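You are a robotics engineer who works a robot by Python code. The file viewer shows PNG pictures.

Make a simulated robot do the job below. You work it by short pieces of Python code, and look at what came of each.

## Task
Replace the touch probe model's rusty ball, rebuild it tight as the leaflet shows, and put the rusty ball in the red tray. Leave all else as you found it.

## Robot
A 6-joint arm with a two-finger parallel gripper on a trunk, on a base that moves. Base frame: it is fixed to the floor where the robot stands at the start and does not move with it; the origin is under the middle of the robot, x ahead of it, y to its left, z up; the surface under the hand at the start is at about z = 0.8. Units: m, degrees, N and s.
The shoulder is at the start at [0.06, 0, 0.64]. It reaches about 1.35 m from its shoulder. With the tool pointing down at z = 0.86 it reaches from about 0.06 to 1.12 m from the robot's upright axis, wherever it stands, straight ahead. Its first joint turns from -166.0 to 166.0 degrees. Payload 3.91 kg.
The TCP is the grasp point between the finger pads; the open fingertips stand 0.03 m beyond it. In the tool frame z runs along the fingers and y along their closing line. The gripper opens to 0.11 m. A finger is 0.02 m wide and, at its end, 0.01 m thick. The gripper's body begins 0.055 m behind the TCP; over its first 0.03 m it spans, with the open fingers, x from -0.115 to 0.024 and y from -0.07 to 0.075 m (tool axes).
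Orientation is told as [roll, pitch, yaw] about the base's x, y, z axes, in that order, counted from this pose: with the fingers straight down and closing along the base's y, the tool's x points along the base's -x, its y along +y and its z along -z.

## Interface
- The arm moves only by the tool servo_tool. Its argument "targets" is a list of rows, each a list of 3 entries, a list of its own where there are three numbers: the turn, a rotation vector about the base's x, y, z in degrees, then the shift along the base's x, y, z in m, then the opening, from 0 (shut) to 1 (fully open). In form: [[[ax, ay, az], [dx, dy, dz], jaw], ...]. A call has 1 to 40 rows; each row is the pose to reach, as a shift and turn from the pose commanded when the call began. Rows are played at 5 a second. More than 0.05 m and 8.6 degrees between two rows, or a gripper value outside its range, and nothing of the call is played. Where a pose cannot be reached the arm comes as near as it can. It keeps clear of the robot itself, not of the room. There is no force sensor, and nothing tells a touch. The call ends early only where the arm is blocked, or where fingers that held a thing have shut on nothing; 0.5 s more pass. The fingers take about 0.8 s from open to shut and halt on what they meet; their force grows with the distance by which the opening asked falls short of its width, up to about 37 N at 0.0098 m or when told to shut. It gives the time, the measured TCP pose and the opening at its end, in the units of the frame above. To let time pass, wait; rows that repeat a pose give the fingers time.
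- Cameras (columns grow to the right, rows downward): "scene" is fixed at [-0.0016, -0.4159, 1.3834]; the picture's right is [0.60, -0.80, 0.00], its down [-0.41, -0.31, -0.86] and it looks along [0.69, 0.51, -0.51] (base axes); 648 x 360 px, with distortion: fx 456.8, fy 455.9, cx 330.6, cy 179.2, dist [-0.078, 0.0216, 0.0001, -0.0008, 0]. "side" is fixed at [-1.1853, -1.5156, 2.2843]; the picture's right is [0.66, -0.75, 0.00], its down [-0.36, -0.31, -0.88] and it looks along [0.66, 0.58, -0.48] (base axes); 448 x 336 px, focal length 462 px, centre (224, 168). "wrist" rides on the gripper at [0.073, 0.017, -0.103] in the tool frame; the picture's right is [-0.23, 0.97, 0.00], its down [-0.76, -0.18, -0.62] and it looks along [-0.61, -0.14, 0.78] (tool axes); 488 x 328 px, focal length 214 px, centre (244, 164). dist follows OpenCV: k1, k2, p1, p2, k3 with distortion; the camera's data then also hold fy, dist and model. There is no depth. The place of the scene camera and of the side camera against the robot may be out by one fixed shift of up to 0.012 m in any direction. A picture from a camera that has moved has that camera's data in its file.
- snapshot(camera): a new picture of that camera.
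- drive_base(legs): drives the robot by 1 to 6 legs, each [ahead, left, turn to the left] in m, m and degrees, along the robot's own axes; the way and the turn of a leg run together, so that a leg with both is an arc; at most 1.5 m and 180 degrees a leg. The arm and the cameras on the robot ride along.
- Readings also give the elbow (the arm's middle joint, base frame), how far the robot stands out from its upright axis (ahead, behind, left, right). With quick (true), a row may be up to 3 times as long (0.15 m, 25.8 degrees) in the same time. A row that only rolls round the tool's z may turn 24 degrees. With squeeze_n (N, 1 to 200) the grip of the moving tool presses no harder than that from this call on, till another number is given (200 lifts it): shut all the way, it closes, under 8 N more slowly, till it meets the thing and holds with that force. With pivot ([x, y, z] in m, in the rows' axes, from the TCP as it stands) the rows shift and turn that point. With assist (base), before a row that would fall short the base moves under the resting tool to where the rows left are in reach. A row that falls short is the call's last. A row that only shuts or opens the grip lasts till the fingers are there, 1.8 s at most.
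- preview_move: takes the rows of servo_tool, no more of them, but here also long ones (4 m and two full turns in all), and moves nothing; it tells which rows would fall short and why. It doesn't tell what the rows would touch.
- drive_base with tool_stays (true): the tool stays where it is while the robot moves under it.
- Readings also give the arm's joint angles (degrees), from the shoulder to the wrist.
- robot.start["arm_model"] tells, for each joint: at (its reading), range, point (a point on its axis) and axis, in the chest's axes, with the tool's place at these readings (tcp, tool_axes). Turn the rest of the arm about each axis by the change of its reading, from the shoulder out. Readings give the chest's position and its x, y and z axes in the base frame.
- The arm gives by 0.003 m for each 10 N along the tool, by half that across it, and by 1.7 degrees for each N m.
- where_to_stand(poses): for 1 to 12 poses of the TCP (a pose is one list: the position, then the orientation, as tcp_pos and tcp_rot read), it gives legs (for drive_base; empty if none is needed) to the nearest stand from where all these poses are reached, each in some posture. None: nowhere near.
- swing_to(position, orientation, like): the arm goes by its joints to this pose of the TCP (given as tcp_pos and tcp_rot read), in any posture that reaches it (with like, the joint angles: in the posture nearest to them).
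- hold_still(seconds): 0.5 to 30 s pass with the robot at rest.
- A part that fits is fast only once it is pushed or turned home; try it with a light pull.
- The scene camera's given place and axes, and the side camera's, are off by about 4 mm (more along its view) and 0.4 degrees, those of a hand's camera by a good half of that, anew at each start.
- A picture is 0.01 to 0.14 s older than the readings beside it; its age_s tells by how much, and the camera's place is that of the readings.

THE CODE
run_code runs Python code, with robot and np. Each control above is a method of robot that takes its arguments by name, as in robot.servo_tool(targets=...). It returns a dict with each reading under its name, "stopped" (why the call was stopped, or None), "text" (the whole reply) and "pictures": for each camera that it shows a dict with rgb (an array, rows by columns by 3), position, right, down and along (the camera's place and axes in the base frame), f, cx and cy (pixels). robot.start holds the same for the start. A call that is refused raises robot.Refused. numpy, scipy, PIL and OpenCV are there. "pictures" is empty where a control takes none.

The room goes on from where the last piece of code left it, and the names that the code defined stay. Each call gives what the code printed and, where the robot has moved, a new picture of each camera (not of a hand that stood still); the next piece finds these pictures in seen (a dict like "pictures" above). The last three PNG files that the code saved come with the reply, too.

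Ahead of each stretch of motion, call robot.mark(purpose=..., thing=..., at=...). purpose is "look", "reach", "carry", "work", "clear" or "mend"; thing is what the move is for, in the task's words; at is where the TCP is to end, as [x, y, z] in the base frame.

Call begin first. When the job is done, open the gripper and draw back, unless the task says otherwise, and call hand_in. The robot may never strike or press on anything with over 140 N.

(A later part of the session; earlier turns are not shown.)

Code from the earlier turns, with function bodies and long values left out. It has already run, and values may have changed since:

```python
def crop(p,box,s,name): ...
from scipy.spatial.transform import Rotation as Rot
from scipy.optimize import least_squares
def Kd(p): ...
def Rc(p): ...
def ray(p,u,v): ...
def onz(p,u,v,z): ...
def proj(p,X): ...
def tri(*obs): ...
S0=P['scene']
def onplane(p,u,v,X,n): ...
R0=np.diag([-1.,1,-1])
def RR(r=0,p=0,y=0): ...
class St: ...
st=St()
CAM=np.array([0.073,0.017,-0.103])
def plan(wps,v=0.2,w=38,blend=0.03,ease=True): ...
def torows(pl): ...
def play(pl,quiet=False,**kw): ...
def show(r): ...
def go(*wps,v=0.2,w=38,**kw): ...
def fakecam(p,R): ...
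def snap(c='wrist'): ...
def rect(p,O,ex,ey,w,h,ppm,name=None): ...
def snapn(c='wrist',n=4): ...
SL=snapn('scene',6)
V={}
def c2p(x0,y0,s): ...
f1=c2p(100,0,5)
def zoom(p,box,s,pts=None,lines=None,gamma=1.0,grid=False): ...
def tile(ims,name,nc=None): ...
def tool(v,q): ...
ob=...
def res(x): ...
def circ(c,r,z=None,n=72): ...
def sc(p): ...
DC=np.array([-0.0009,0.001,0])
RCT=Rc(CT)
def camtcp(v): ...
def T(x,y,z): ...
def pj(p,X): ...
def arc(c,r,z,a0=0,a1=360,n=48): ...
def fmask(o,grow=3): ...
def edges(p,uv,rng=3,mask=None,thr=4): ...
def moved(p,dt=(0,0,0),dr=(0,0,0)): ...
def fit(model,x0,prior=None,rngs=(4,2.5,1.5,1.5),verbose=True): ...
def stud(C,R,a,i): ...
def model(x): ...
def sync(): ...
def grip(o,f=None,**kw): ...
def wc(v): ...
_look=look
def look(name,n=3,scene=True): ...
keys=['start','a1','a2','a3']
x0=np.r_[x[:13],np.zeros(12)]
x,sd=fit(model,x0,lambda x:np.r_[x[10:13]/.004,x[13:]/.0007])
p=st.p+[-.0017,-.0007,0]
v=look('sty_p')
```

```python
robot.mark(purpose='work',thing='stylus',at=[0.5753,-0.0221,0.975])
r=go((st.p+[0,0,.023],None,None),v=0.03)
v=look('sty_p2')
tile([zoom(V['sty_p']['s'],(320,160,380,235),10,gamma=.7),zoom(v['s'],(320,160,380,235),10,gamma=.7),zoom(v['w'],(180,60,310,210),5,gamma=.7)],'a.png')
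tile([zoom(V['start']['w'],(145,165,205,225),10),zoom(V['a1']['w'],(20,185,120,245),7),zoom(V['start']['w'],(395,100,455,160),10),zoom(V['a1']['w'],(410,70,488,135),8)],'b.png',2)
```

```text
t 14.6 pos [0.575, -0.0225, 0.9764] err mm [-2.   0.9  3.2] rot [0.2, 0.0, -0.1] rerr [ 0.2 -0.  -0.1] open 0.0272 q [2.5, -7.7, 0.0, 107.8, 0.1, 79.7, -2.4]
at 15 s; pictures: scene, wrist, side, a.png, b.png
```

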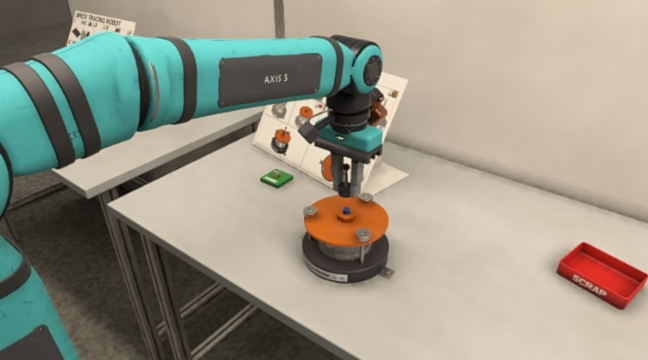

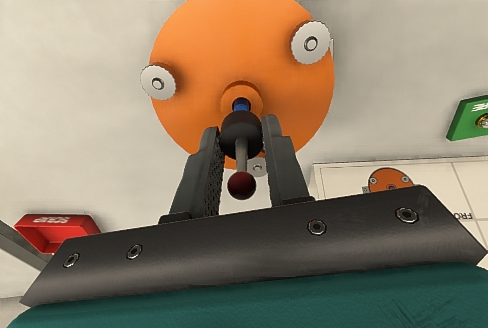

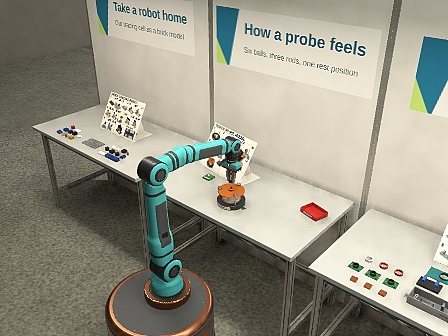

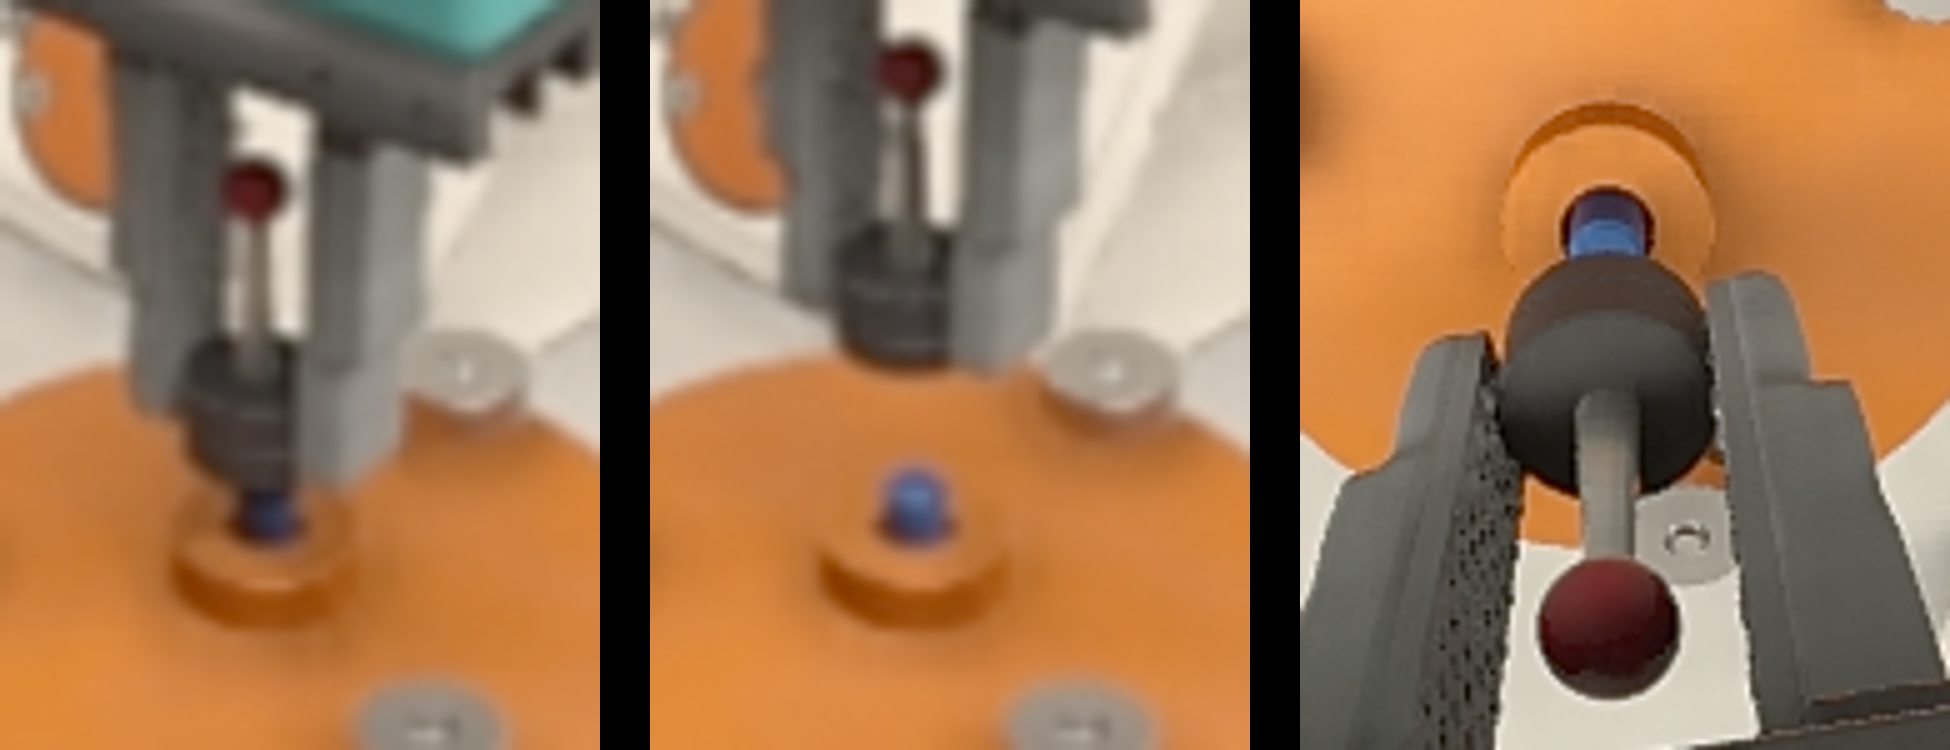

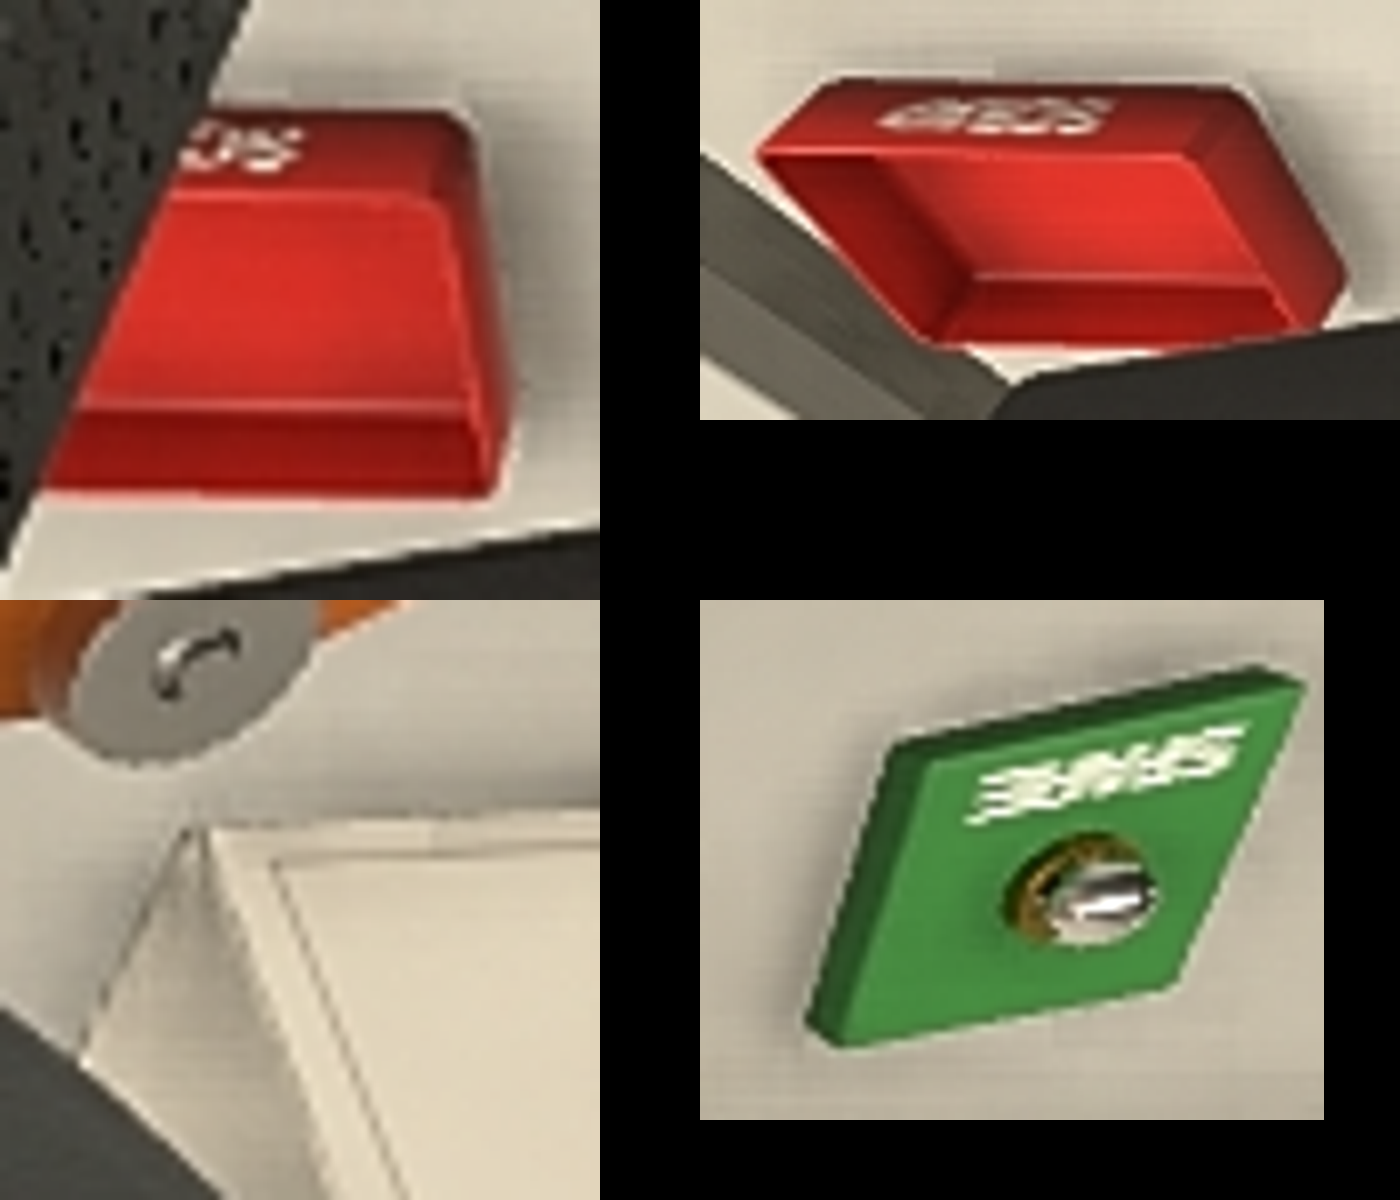

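```python
keys=['start','a1','a2','a3','sty_g']
x,sd=fit(model,np.r_[x[:13],np.zeros(15)],lambda x:np.r_[x[10:13]/.004,x[13:]/.0005]); print(x)
XB=x.copy()
cams={k:moved(V[k]['c'],x[13+3*j:16+3*j],x[10:13]) for j,k in enumerate(keys)}
cams['sty_p2']=moved(V['sty_p2']['c'],(0,0,0),x[10:13]);cams['sty_p']=moved(V['sty_p']['c'],(0,0,0),x[10:13])
fa=c2p(288,0,7);fb=c2p(290,170,9)
for z in(.8,.803,.806,.809):
    Q=np.array([onz(cams['start'],*fa(105,295),z),onz(cams['start'],*fa(118,420),z),onz(cams['a1'],*f1(1081,155),z),onz(cams['a1'],*f1(1084,255),z)]); print(z,Q.mean(0))
print(Q)
tile([zoom(V['sty_p2']['w'],(295,150,345,200),10),zoom(V['sty_p']['w'],(300,155,350,205),10),zoom(V['sty_p2']['w'],(438,90,488,145),10),zoom(SL,(255,160,305,200),10),zoom(SL,(360,250,410,290),10),zoom(SL,(550,235,648,315),5)],'a.png',3)
def model2(y):
    out=[]
    for k in keys:
        v=V[k]; c=cams[k]; a=np.degrees(np.arctan2(*(c['position']-XB[[0,1,1]])[1::-1]))
        out.append((v['c'],pj(c,arc(XB,XB[8],y[0],a-60,a+60,24)),v['m']))
        out.append((v['c'],pj(c,arc(XB,y[1],y[2],a-100,a+100,30)),v['m']))
        out.append((v['c'],pj(c,arc(XB,y[1],y[3],a-50,a+50,24)),v['m']))
    return out
print(fit(model2,[.909,.0175,.907,.895],rngs=(2,1.5,1)))
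```

```text
n [46, 0, 48, 44, 43, 47, 48, 48, 87, 39, 47, 48, 76, 44, 42, 48, 48, 69, 38, 26, 48, 47, 79, 21] med [0.25, None, 0.2, 0.25, 0.21, 0.24, 0.25, 0.27, 0.13, 0.27, 0.39, 0.32, 0.21, 0.2, 0.32, 0.45, 0.35, 0.16, 0.17, 0.28, 0.39, 0.33, 0.18, 0.66]
[ 0.575  -0.0225  0.068   0.0078  0.0134  0.908   0.0798  0.895   0.0138  0.9264  0.0009  0.0028  0.0027 -0.0002  0.0003  0.     -0.0001  0.0002
  0.0005 -0.0003 -0.0002 -0.0001 -0.     -0.0003 -0.0008  0.0007 -0.      0.0004]
0.8 [ 0.5768 -0.0205  0.8   ]
0.803 [ 0.5761 -0.0211  0.803 ]
0.806 [ 0.5755 -0.0218  0.806 ]
0.809 [ 0.5748 -0.0225  0.809 ]
[[ 0.5635 -0.1295  0.809 ]
 [ 0.5878 -0.1282  0.809 ]
 [ 0.5624  0.0837  0.809 ]
 [ 0.5855  0.0839  0.809 ]]
n [24, 28, 24, 24, 25, 24, 24, 26, 24, 23, 26, 24, 7, 15, 24] med [0.17, 0.19, 0.16, 0.09, 0.32, 0.12, 0.14, 0.13, 0.22, 0.17, 0.24, 0.12, 0.45, 0.21, 0.14]
(array([0.9095, 0.0179, 0.9062, 0.8957]), array([0.0001, 0.    , 0.0001, 0.0002]))
at 15 s; pictures: a.png
```

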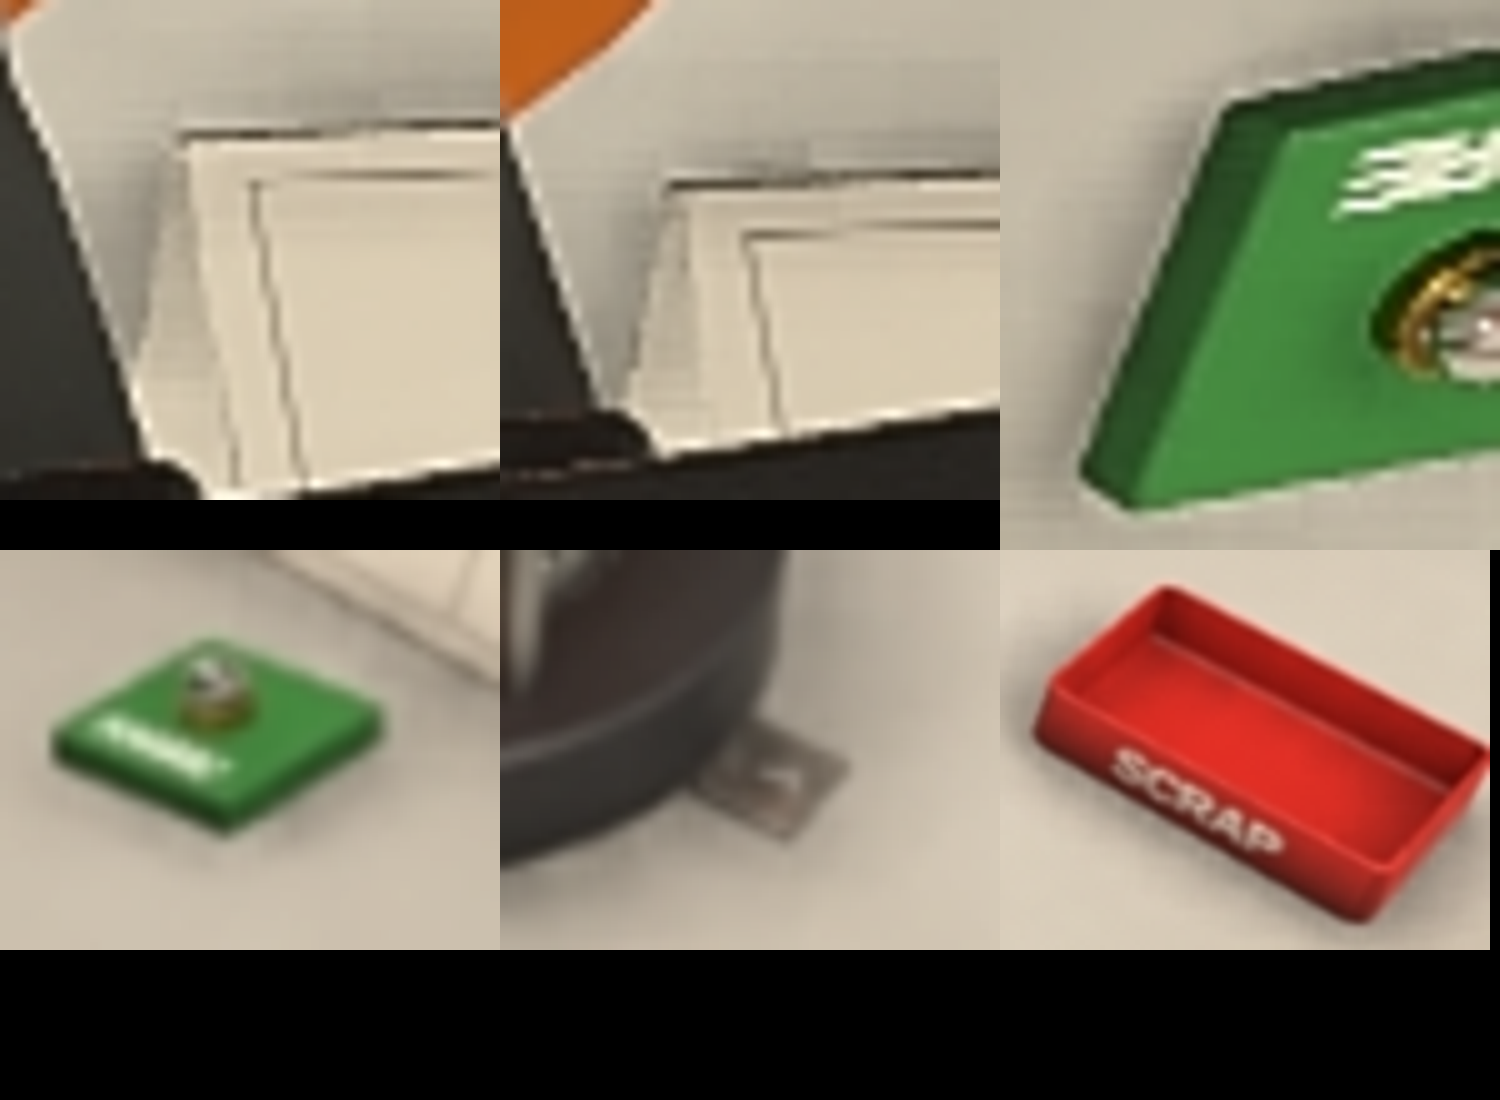

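```python
print('leaf corner',tri((cams['start'],395+19.5,100+22.5),(cams['sty_p2'],295+17.7,150+13.5),(cams['sty_p'],300+16.5,155+18.7)))
print('leaf frame',tri((cams['start'],395+27.2,100+26.3),(cams['sty_p2'],295+25.1,150+18.3),(cams['sty_p'],300+24.6,155+23.7)))
trayA=tri((cams['start'],145+44,165+20.3),(cams['a1'],20+490/7,185+157/7)); print(trayA)
C=XB[:2].copy(); ST=[stud(C,XB[2],XB[3],i) for i in range(3)]; print(ST)
ZT=0.807
pts=[([*ST[0],.908],fb(685,243)),([*ST[1],.908],fb(182,360)),([*ST[2],.908],fb(660,565)),([*C,.966],fb(514,145)),
 (onz(cams['start'],*fa(105,295),.809),(360+28.5,250+29.2)),(onz(cams['start'],*fa(118,420),.809),(360+35,250+21.5)),
 (onz(cams['a1'],410+190/8,70+146/8,ZT),(255+22.6,160+28.7)),(onz(cams['a1'],410+555/8,70+64/8,ZT),(255+5,160+21.2)),(trayA[0],(550+55/5,235+132/5))]
for k,b,q in(('start',(400,130),[(1,1,96,384),(1,-1,583,556)]),('a1',(290,110),[(1,-1,1296-840,462)]),('a2',(290,150),[(1,-1,523*7/8,556*7/8),(1,1,352*7/8,474*7/8)])):
    for sx,sy,X,Y in q: pts.append((tool(V[k],[sx*.0097,sy*(V[k]['o']/2+.001),.023])[0],(b[0]+X/7,b[1]+Y/7)))
def rs(y): return np.r_[np.concatenate([proj(moved(S0,y[:3],y[3:]),X)[0]-uv for X,uv in pts])/.4,y[:3]/.01,y[3:]/.007]
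s=least_squares(rs,np.zeros(6)); SC=s.x; print(SC,(s.fun[:-6]*.4).reshape(-1,2).round(1).tolist())
def sc(p): q=moved(p,SC[:3],SC[3:]); return q
print(tri((cams['start'],*fa(105,295)),(sc(S0),360+28.5,250+29.2)),tri((cams['a1'],410+190/8,70+146/8),(sc(S0),255+22.6,160+28.7)))
print('spare',tri((cams['a1'],410+400/8,70+302/8),(sc(S0),255+21.7,160+13)))
print('tray',[onz(sc(S0),550+X/5,235+Y/5,trayA[0][2]) for X,Y in((55,132),(168,36),(490,200),(385,322))])
print('edge',onz(sc(S0),107,205,ZT),onz(sc(S0),355,360,ZT))
```

```text
leaf corner (array([0.7335, 0.0546, 0.8125]), [array([0., 0.]), array([-0.2,  0.2]), array([ 0.1, -0.2])])
leaf frame (array([0.7394, 0.0642, 0.8199]), [array([0. , 0.1]), array([-0.1,  0.1]), array([-0. , -0.1])])
(array([ 0.7664, -0.3781,  0.8365]), [array([-0.1, -0.3]), array([0. , 0.3])])
[array([ 0.643, -0.022]), array([0.5405, 0.0361]), array([ 0.5414, -0.0817])]
[ 0.0025 -0.003   0.0122  0.0015 -0.      0.0043] [[0.0, -0.7], [-0.1, -0.1], [-0.4, -0.0], [-0.3, -0.4], [0.7, -0.1], [0.3, 0.1], [0.4, 0.3], [0.4, 0.5], [-0.6, 0.2], [0.5, 0.3], [0.6, 0.3], [-0.4, 0.1], [-0.3, -0.8], [-0.7, 0.3]]
(array([ 0.5634, -0.1288,  0.8083]), [array([ 0.4, -0.3]), array([0.3, 0.1])]) (array([0.6742, 0.2493, 0.808 ]), [array([ 0.5, -0.2]), array([0.2, 0.1])])
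spare (array([0.7016, 0.2765, 0.8302]), [array([ 0., -0.]), array([ 0., -0.])])
tray [array([ 0.7677, -0.3789,  0.8365]), array([ 0.855 , -0.4018,  0.8365]), array([ 0.8236, -0.5209,  0.8365]), array([ 0.7326, -0.4975,  0.8365])]
edge [0.3813 0.5222 0.807 ] [ 0.3812 -0.1783  0.807 ]
at 15 s; pictures: none, as the robot has not moved
```

```python
st.e=np.array([-.0017,.001,.002])
PK={}
robot.mark(purpose='carry',thing='stylus',at=[0.46,-0.22,0.833])
r=go((T(.475,-.195,.965),None,None),(T(.46,-.22,.90),None,None),(T(.46,-.22,.855),None,None,.12),(T(.46,-.22,.839),None,None,.04))
v=look('sty_d0')
r=go((st.p+[0,0,-.0065],None,None),v=0.015)
v=look('sty_d')
u=proj(sc(S0),[.46,-.22,.83])[0].astype(int); b=(u[0]-35,u[1]-40,u[0]+35,u[1]+30)
tile([zoom(V['sty_d0']['s'],b,8),zoom(v['s'],b,8),zoom(v['w'],(180,80,310,210),4.3)],'a.png')
```

```text
t 17.6 pos [0.4605, -0.2186, 0.8381] err mm [-1.2  2.4  1.1] rot [-0.2, 0.0, 0.0] rerr [-0.2  0.   0. ] open 0.0272 q [28.7, -10.5, 0.0, 125.2, -0.1, 65.1, -28.5]
t 18.7 pos [0.4594, -0.2206, 0.8326] err mm [-2.3  0.4  2.1] rot [-0.2, -0.1, -0.1] rerr [-0.2 -0.1 -0.1] open 0.0272 q [28.9, -10.3, 0.0, 125.6, 0.0, 64.5, -28.7]
at 19 s; pictures: scene, wrist, side, a.png
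```

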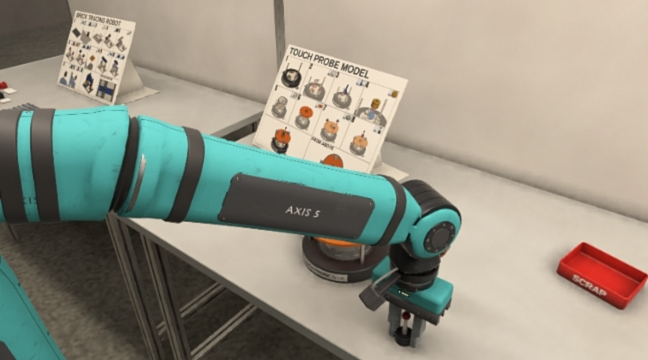

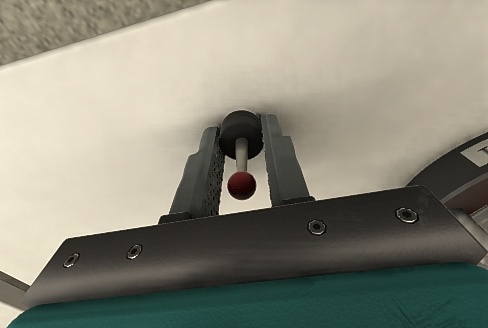

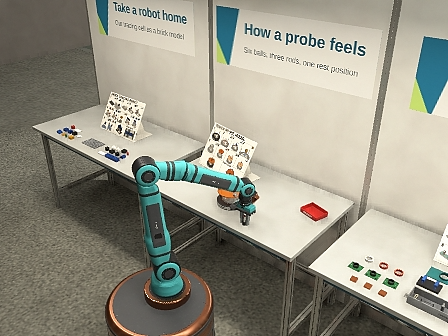

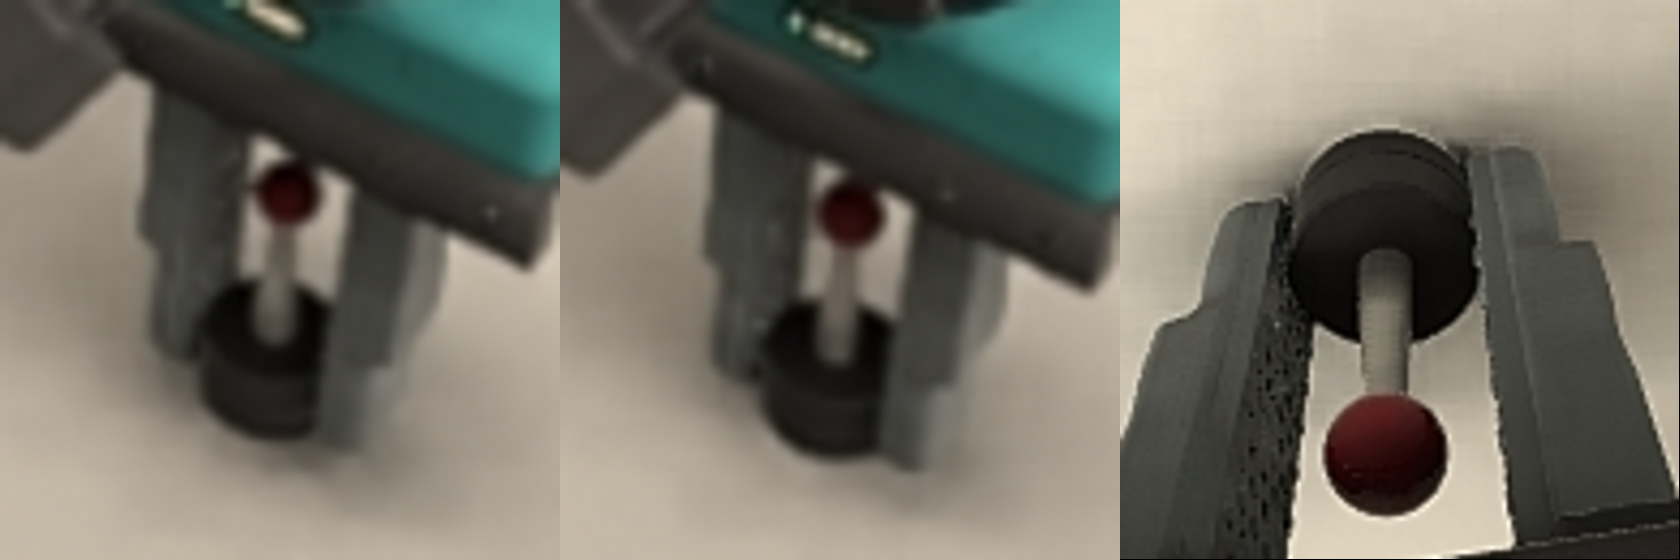

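```python
r=go((st.p+[0,0,-.0025],None,None),v=0.015)
v=look('sty_d2')
tile([zoom(V['sty_d']['s'],b,8),zoom(v['s'],b,8),zoom(v['w'],(180,80,310,210),4.3)],'a.png')
zoom(v['s'],(255,40,415,170),8).save('b.png')
print(camtcp(V['sty_d0']),camtcp(V['sty_d']),camtcp(v))
```

```text
t 19.3 pos [0.4595, -0.2206, 0.8325] err mm [-2.2  0.4  4.5] rot [-0.2, 0.0, 0.0] rerr [-0.2  0.   0. ] open 0.0272 q [28.9, -10.2, 0.0, 125.5, -0.1, 64.6, -28.7]
[ 0.4598 -0.2188  0.838 ] [ 0.4601 -0.2201  0.8332] [ 0.4601 -0.2201  0.8331]
at 19 s; pictures: scene, wrist, side, a.png, b.png
```

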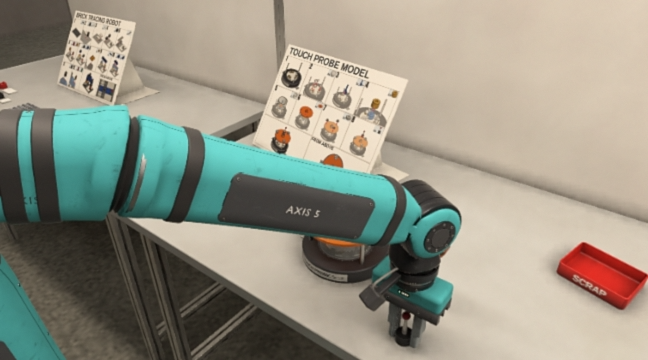

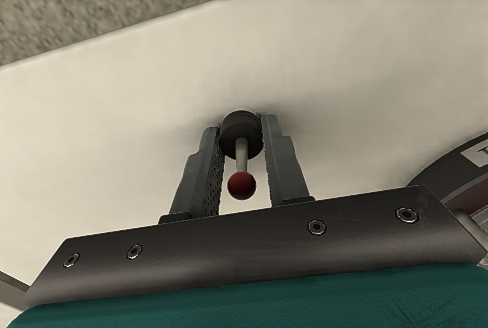

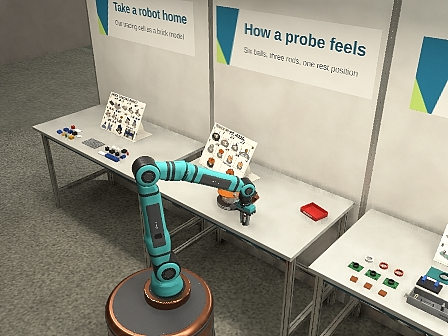

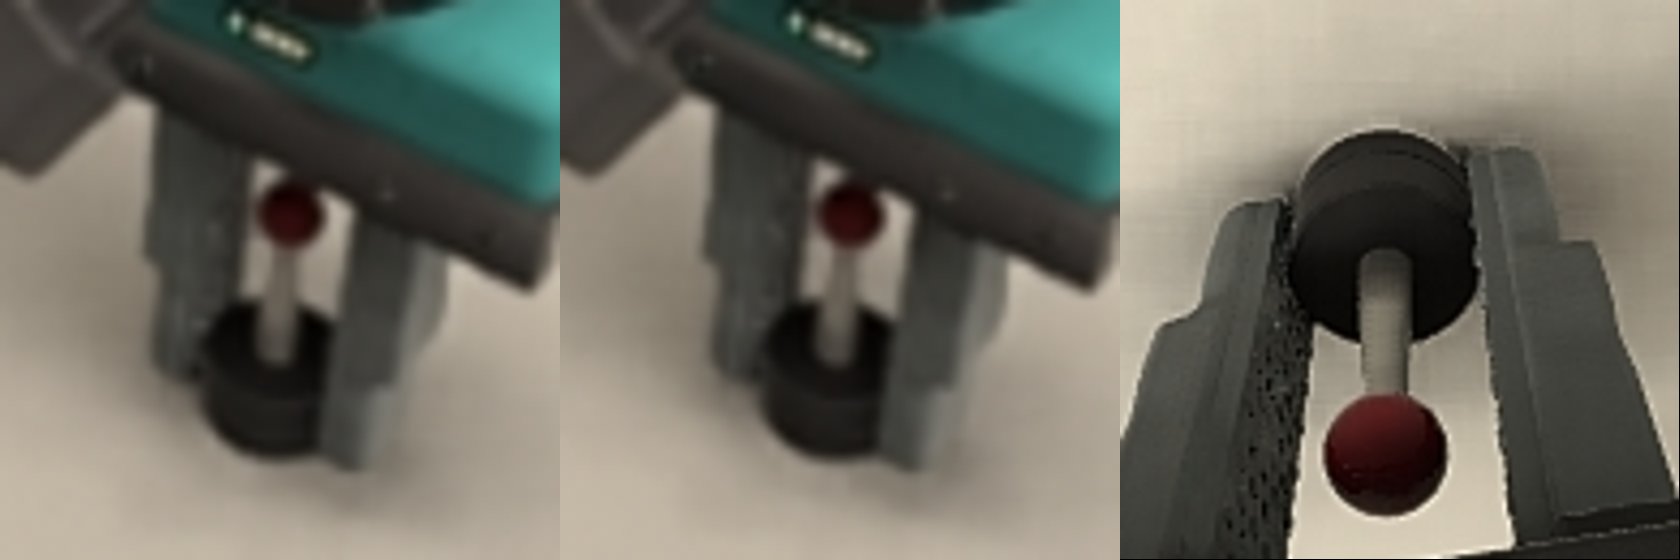

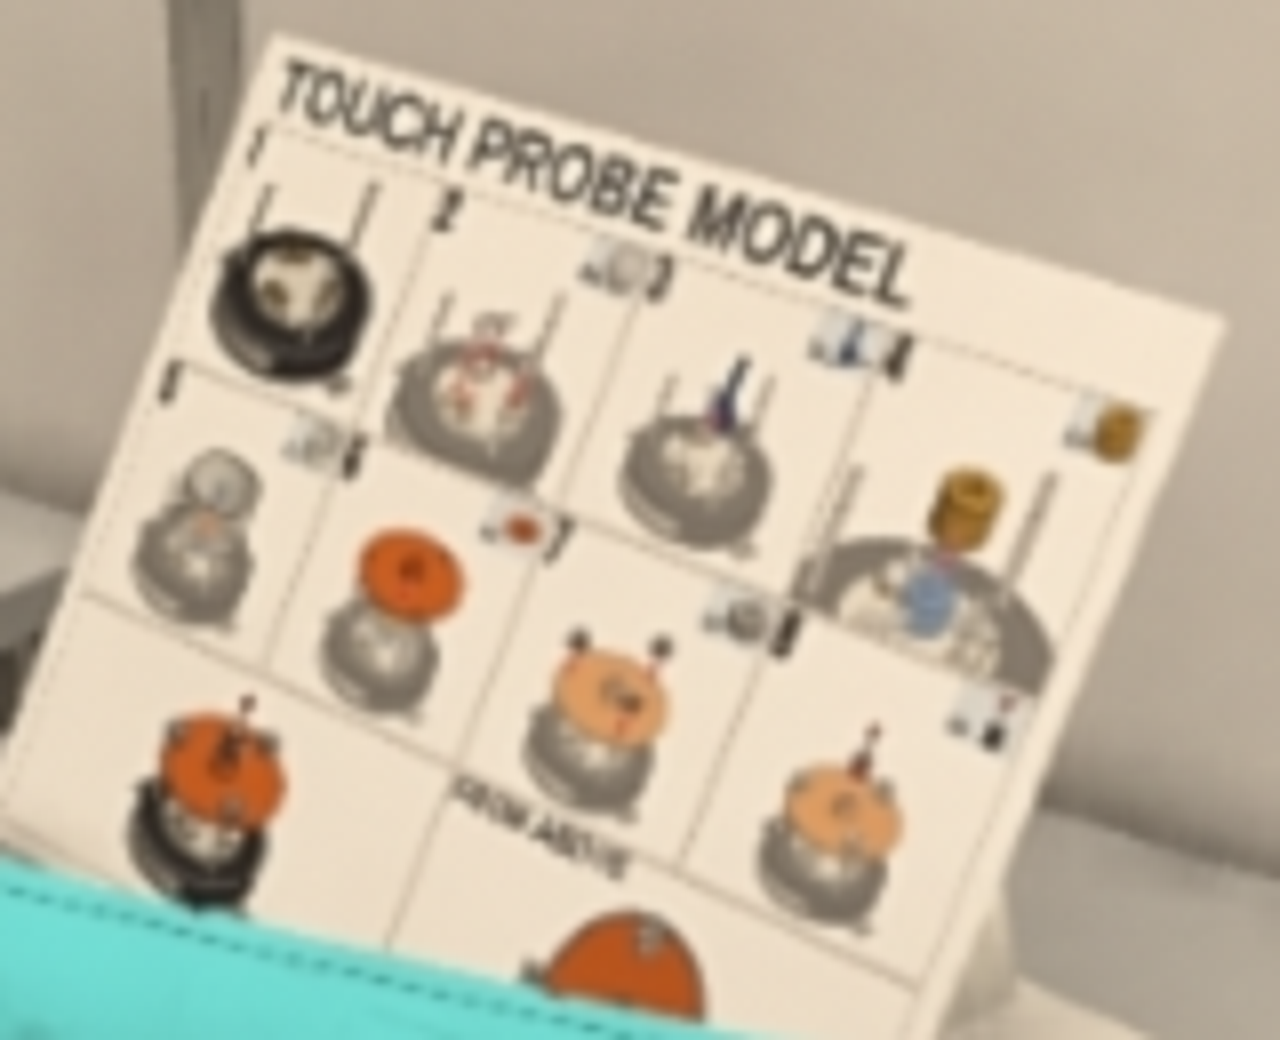

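```python
ZT=0.8068
def meas(v): return (v['p']+camtcp(v))/2
PK['sty']=meas(V['sty_d2'])
def torows(pl):
    out=[];prev=np.zeros(3)
    for p,R,j in pl:
        rv=(R*st.R.inv()).as_rotvec(degrees=True); n=np.linalg.norm(rv)
        if n>1e-6:
            alt=rv-rv/n*360
            if np.linalg.norm(alt-prev)<np.linalg.norm(rv-prev): rv=alt
        prev=rv; out.append([[float(a) for a in rv],[float(a) for a in p-st.p],float(np.clip(j,0,1))])
    return out
HIST=[]
def play(pl,quiet=False,**kw):
    while pl:
        ch,pl=pl[:40],pl[40:]
        r=robot.servo_tool(targets=torows(ch),**kw); st.last=r
        st.p,st.R,st.j=np.array(ch[-1][0]),ch[-1][1],ch[-1][2]
        HIST.append((st.p.copy(),st.R,np.array(r['tcp_pos']),r['tcp_rot'],r['joint angles']))
        if r['stopped']:
            print('STOPPED',r['text']); raise RuntimeError('stopped')
    if not quiet: show(r)
    return r
def Y(y): return RR(0,0,y)
robot.mark(purpose='clear',thing='stylus',at=[0.46,-0.22,0.91])
p0=st.p.copy()
play([(p0+[0,0,.002],st.R,st.j),(p0+[0,0,.002],st.R,.044/.11)],quiet=True)
go((p0+[0,0,.08],None,None),v=.14,quiet=True)
v=look('sty_left')
robot.mark(purpose='reach',thing='first nut',at=[*ST[2],0.9205])
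r=go((T(.50,-.15,.965),Y(-75),None),(T(*ST[2],.96),Y(-160),None),(T(*ST[2],.94),Y(-176),0.042,.05),w=41)
v=look('n2_a')
```

```text
t 27.0 pos [0.5412, -0.0821, 0.9392] err mm [-1.9  0.6  1.2] rot [0.1, -0.1, -176.2] rerr [-0.11  0.09 -0.2 ] open 0.044 q [9.7, -9.9, 0.0, 113.7, -0.2, 76.2, 166.4]
at 27 s; pictures: scene, wrist, side
```

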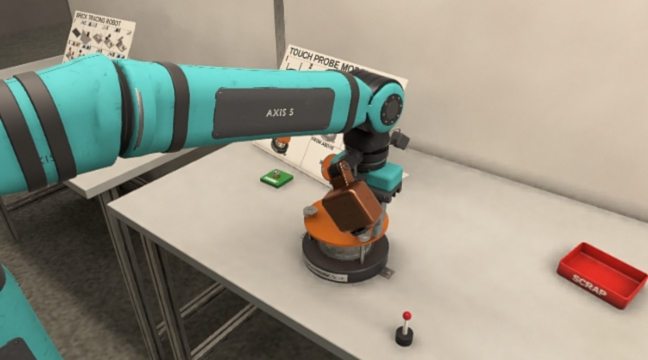

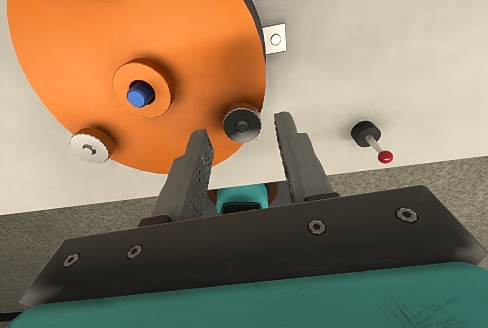

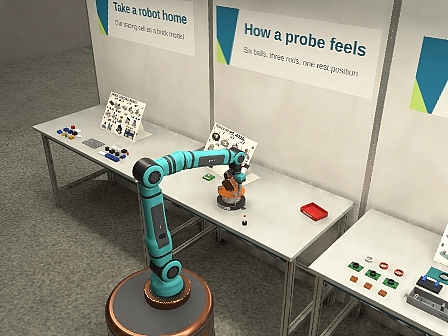

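```python
MO=np.r_[DC[:2],0,0,0]
def toolR(v):
    if 'Rm' not in v: v['Rm']=Rot.concatenate([Rot.from_matrix(Rc(v['w']).T@RCT@R0),v['R']]).mean(); v['pm']=meas(v)
    return v['Rm']
def cam(v,mo=None,d=np.zeros(6)):
    mo=MO if mo is None else mo
    M=(Rot.from_rotvec(d[3:6])*toolR(v)).as_matrix()@R0
    A=M@Rot.from_rotvec(mo[2:]).as_matrix()@RCT.T
    return dict(position=v['pm']+d[:3]+M@(CAM+[mo[0],mo[1],0]),right=A[:,0],down=A[:,1],along=A[:,2],f=213.9,cx=244,cy=164,rgb=v['w']['rgb'])
def bmodel(x):
    out=[]
    for j,(k,nuts,col) in enumerate(BK):
        v=V[k]; c=cam(v,x[10:15],x[17+6*j:23+6*j])
        for i in nuts: out.append((v['c'],pj(c,arc(stud(x,x[2],x[3],i),x[4],x[5])),v['m']))
        out.append((v['c'],pj(c,arc(x,x[6],x[7],n=150)),v['m']))
        if col: out.append((v['c'],pj(c,arc(x,x[8],x[9])),v['m']))
        else: out.append((v['c'],pj(c,arc(x,x[15],x[16])),v['m']))
    return out
BK=[('start',(0,2),1),('a1',(0,1,2),1),('a2',(1,2),1),('a3',(1,2),1),('sty_p2',(1,2),0),('n2_a',(1,2),0)]
def bundle(x0):
    n=len(BK); x0=np.r_[x0,np.zeros(17+6*n-len(x0))]
    x,sd=fit(bmodel,x0,lambda x:np.r_[x[12:15]/.004,x[17:]/np.tile([.0003]*3+[.0007]*3,n)],rngs=(3,2,1.5))
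    print(x[:17],sd[:17],x[17:].reshape(-1,6)*1000,sep='\n'); return x
XB2=bundle(np.r_[XB[:10],MO,.0179,.9062])
def fingerfit(mo):
    A=Rot.from_rotvec(mo[2:]).as_matrix()@RCT.T; c=dict(position=CAM+[mo[0],mo[1],0],right=A[:,0],down=A[:,1],along=A[:,2],f=213.9,cx=244,cy=164)
    s=least_squares(lambda x:np.concatenate([pj(c,np.array([x[0]+sx*x[3],x[1]+sy*(o/2+x[4]),x[2]]))[0]-[u,v] for o,sx,sy,u,v in ob]),[0,0,.03,.01,0]); return s.x,c
print(fingerfit(XB2[10:15])[0])
zoom(V['n2_a']['w'],(50,20,330,200),5,lines=[uv for p,uv,m in bmodel(XB2) if p is V['n2_a']['c']]).save('a.png')
```

```text
n [46, 48, 46, 43, 47, 48, 48, 89, 39, 47, 48, 77, 45, 48, 48, 68, 38, 48, 48, 81, 41, 46, 48, 76, 45] med [0.25, 0.2, 0.27, 0.21, 0.28, 0.23, 0.25, 0.11, 0.23, 0.37, 0.32, 0.19, 0.18, 0.48, 0.36, 0.18, 0.16, 0.28, 0.27, 0.17, 0.28, 0.29, 0.37, 0.17, 0.22]
[ 0.5755 -0.0225  0.0681  0.0074  0.0134  0.9078  0.08    0.8947  0.0139  0.9263 -0.001   0.0013  0.0004  0.0029 -0.0025  0.0176  0.9059]
[0.0002 0.0002 0.0001 0.0018 0.     0.0003 0.0001 0.0003 0.     0.0003 0.0002 0.0002 0.0007 0.0008 0.0017 0.0001 0.0003]
[[-0.0478  0.1811 -0.0414 -0.0661 -0.192   0.0674]
 [ 0.26   -0.0984  0.5619 -0.3263 -0.2218  0.36  ]
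 [-0.1717  0.0012  0.2574  0.3048  0.0716 -0.3074]
 [-0.212  -0.4445 -0.5568  0.0877  0.2808 -0.026 ]
 [ 0.1725  0.3621 -0.1536  0.2183  0.0235 -0.2139]
 [-0.0004 -0.0025 -0.0673  0.2377 -0.1099  0.1989]]
[0.0003 0.0004 0.0231 0.0097 0.001 ]
at 27 s; pictures: a.png
```

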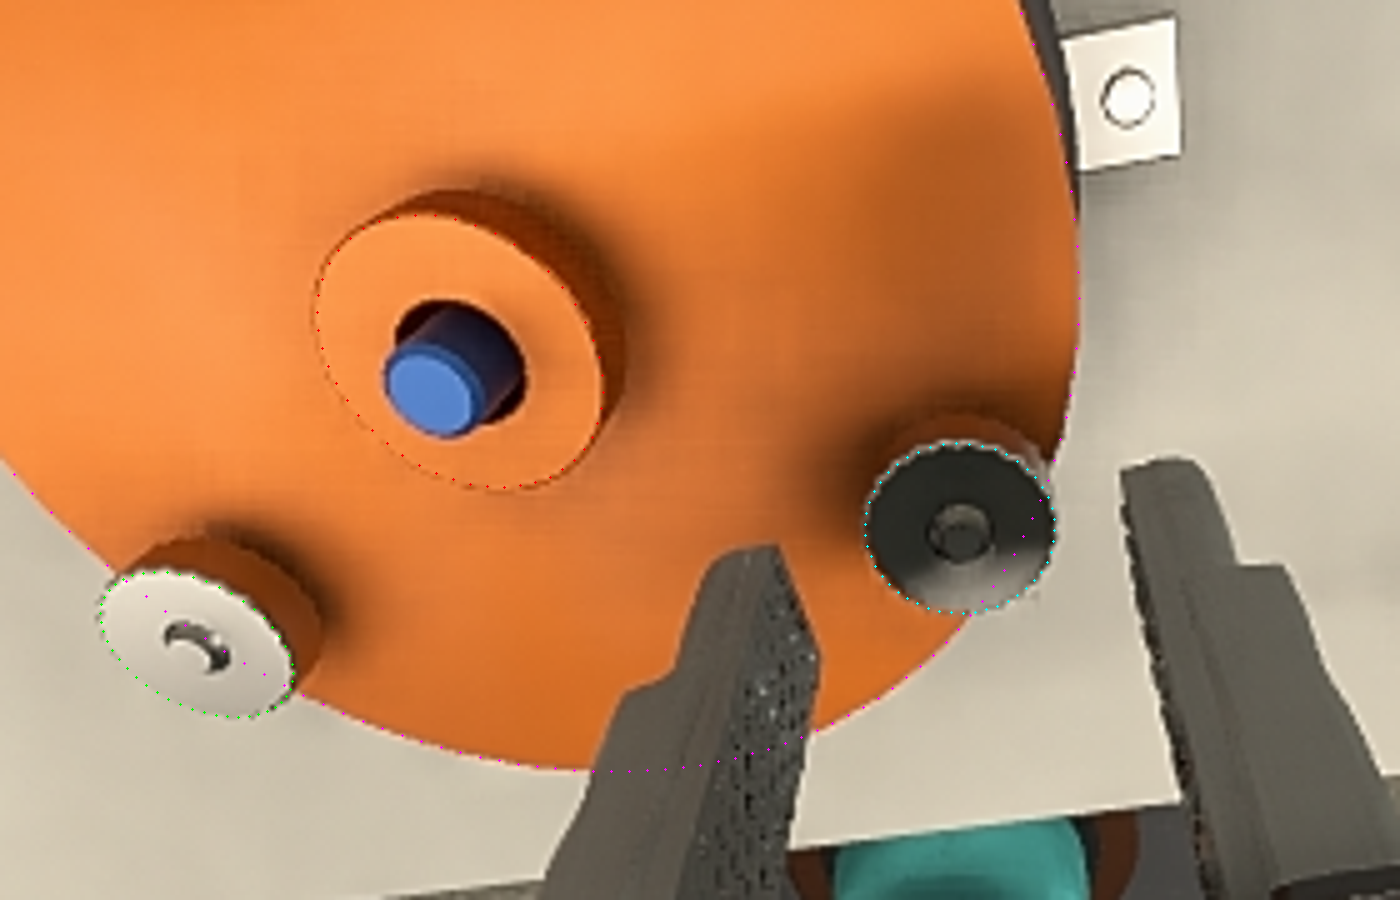

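```python
MO=XB2[10:15]-[.00015,.0002,0,0,0]; CTc=fingerfit(MO)[1]
C=XB2[:2].copy(); ST=[stud(C,.068,XB2[3],i) for i in range(3)]; print(ST)
def sync(v): st.e=meas(v)-st.p
sync(V['n2_a']); print(st.e)
r=go((T(*ST[2],.9205),None,0.036),v=.04)
v=look('n2_b'); print(meas(v))
def locate(v,c0,r,z,a0=0,a1=360,free='',rngs=(4,2,1.5),n=60,mask=True):
    c=cam(v); m=v['m'] if mask else None
    x,sd=fit(lambda x:[(v['c'],pj(c,arc(x,x[2],x[3],a0,a1,n)),m)],[c0[0],c0[1],r,z],lambda x:np.r_[(x[2]-r)/(1e-2 if 'r' in free else 1e-6),(x[3]-z)/(1e-1 if 'z' in free else 1e-6)],rngs=rngs)
    return x
print(locate(v,ST[2],.0134,.9078))
```

```text
[array([ 0.6435, -0.022 ]), array([0.5411, 0.0361]), array([ 0.5419, -0.0816])]
[-0.0024  0.0013  0.0017]
t 28.1 pos [0.5423, -0.0831, 0.9214] err mm [-2.  -0.2  2.6] rot [0.1, -0.2, -176.1] rerr [-0.11  0.19 -0.1 ] open 0.037 q [9.7, -9.4, 0.0, 115.2, -0.1, 74.2, 166.4]
[ 0.5422 -0.0827  0.9211]
n [60] med [0.35]
[ 0.5413 -0.0825  0.0134  0.9078]
at 28 s; pictures: scene, wrist, side
```

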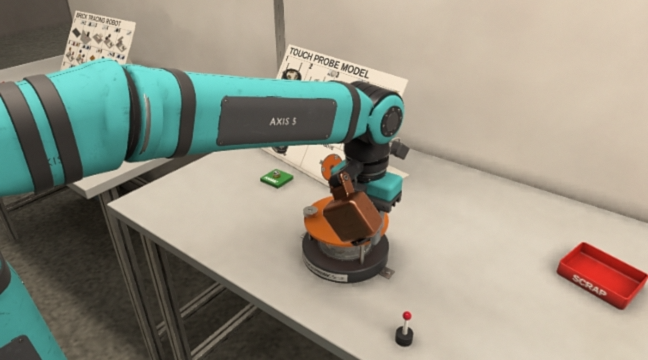

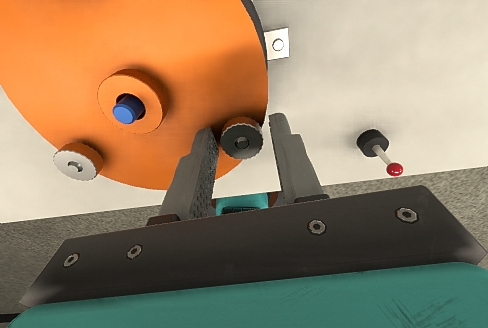

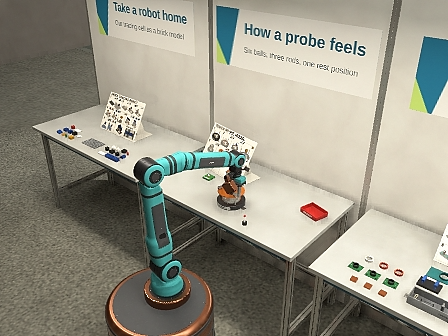

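```python
def roll(deg,step=20,dz=0,j=None,first=None):
    """rows of a roll about the vertical, eased"""
    a=abs(deg); n=int(np.ceil(a/step))+1
    w=np.ones(n); w[0]=w[-1]=.5; s=np.cumsum(w)/w.sum()
    return [(st.p+[0,0,dz*f],Y(deg*f)*st.R,st.j if j is None else j) for f in s]
p=st.p+[-.0006,.0005,0]
r=play([(p,st.R,st.j),(p,st.R,0)],squeeze_n=200)
v=look('n2_g')
robot.mark(purpose='work',thing='first nut',at=[*ST[2],0.922])
try:
    r=play(roll(176,16,dz=.001))
except robot.Refused as ex:
    print('refused',ex); r=play(roll(176,16))
v=look('n2_h')
bx=(190,95,300,185)
tile([zoom(V[k]['w'],bx,7,gamma=.7) for k in('n2_g','n2_h')]+[zoom(V[k]['s'],(335,210,390,255),14,gamma=.8) for k in('a1','n2_h')],'a.png',2)
for k in('n2_g','n2_h'): print(meas(V[k]),locate(V[k],ST[2],.0134,.9078)[:2]-meas(V[k])[:2])
```

```text
t 28.7 pos [0.5432, -0.0833, 0.9195] err mm [-0.5 -0.9  0.7] rot [0.1, -0.2, -176.1] rerr [-0.11  0.19 -0.1 ] open 0.0266 q [9.6, -9.5, 0.0, 115.4, -0.2, 74.1, 166.5]
t 31.7 pos [0.5416, -0.0826, 0.9212] err mm [-2.1 -0.2  1.4] rot [-0.2, -0.1, -0.1] rerr [-0.2 -0.1 -0.1] open 0.0267 q [9.7, -9.6, 0.0, 115.5, 0.0, 73.9, -9.7]
n [37] med [0.37]
[ 0.5423 -0.0827  0.9199] [-0.0004 -0.0002]
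n [39] med [0.22]
[ 0.5415 -0.0828  0.921 ] [0.0011 0.0001]
at 32 s; pictures: scene, wrist, side, a.png
```

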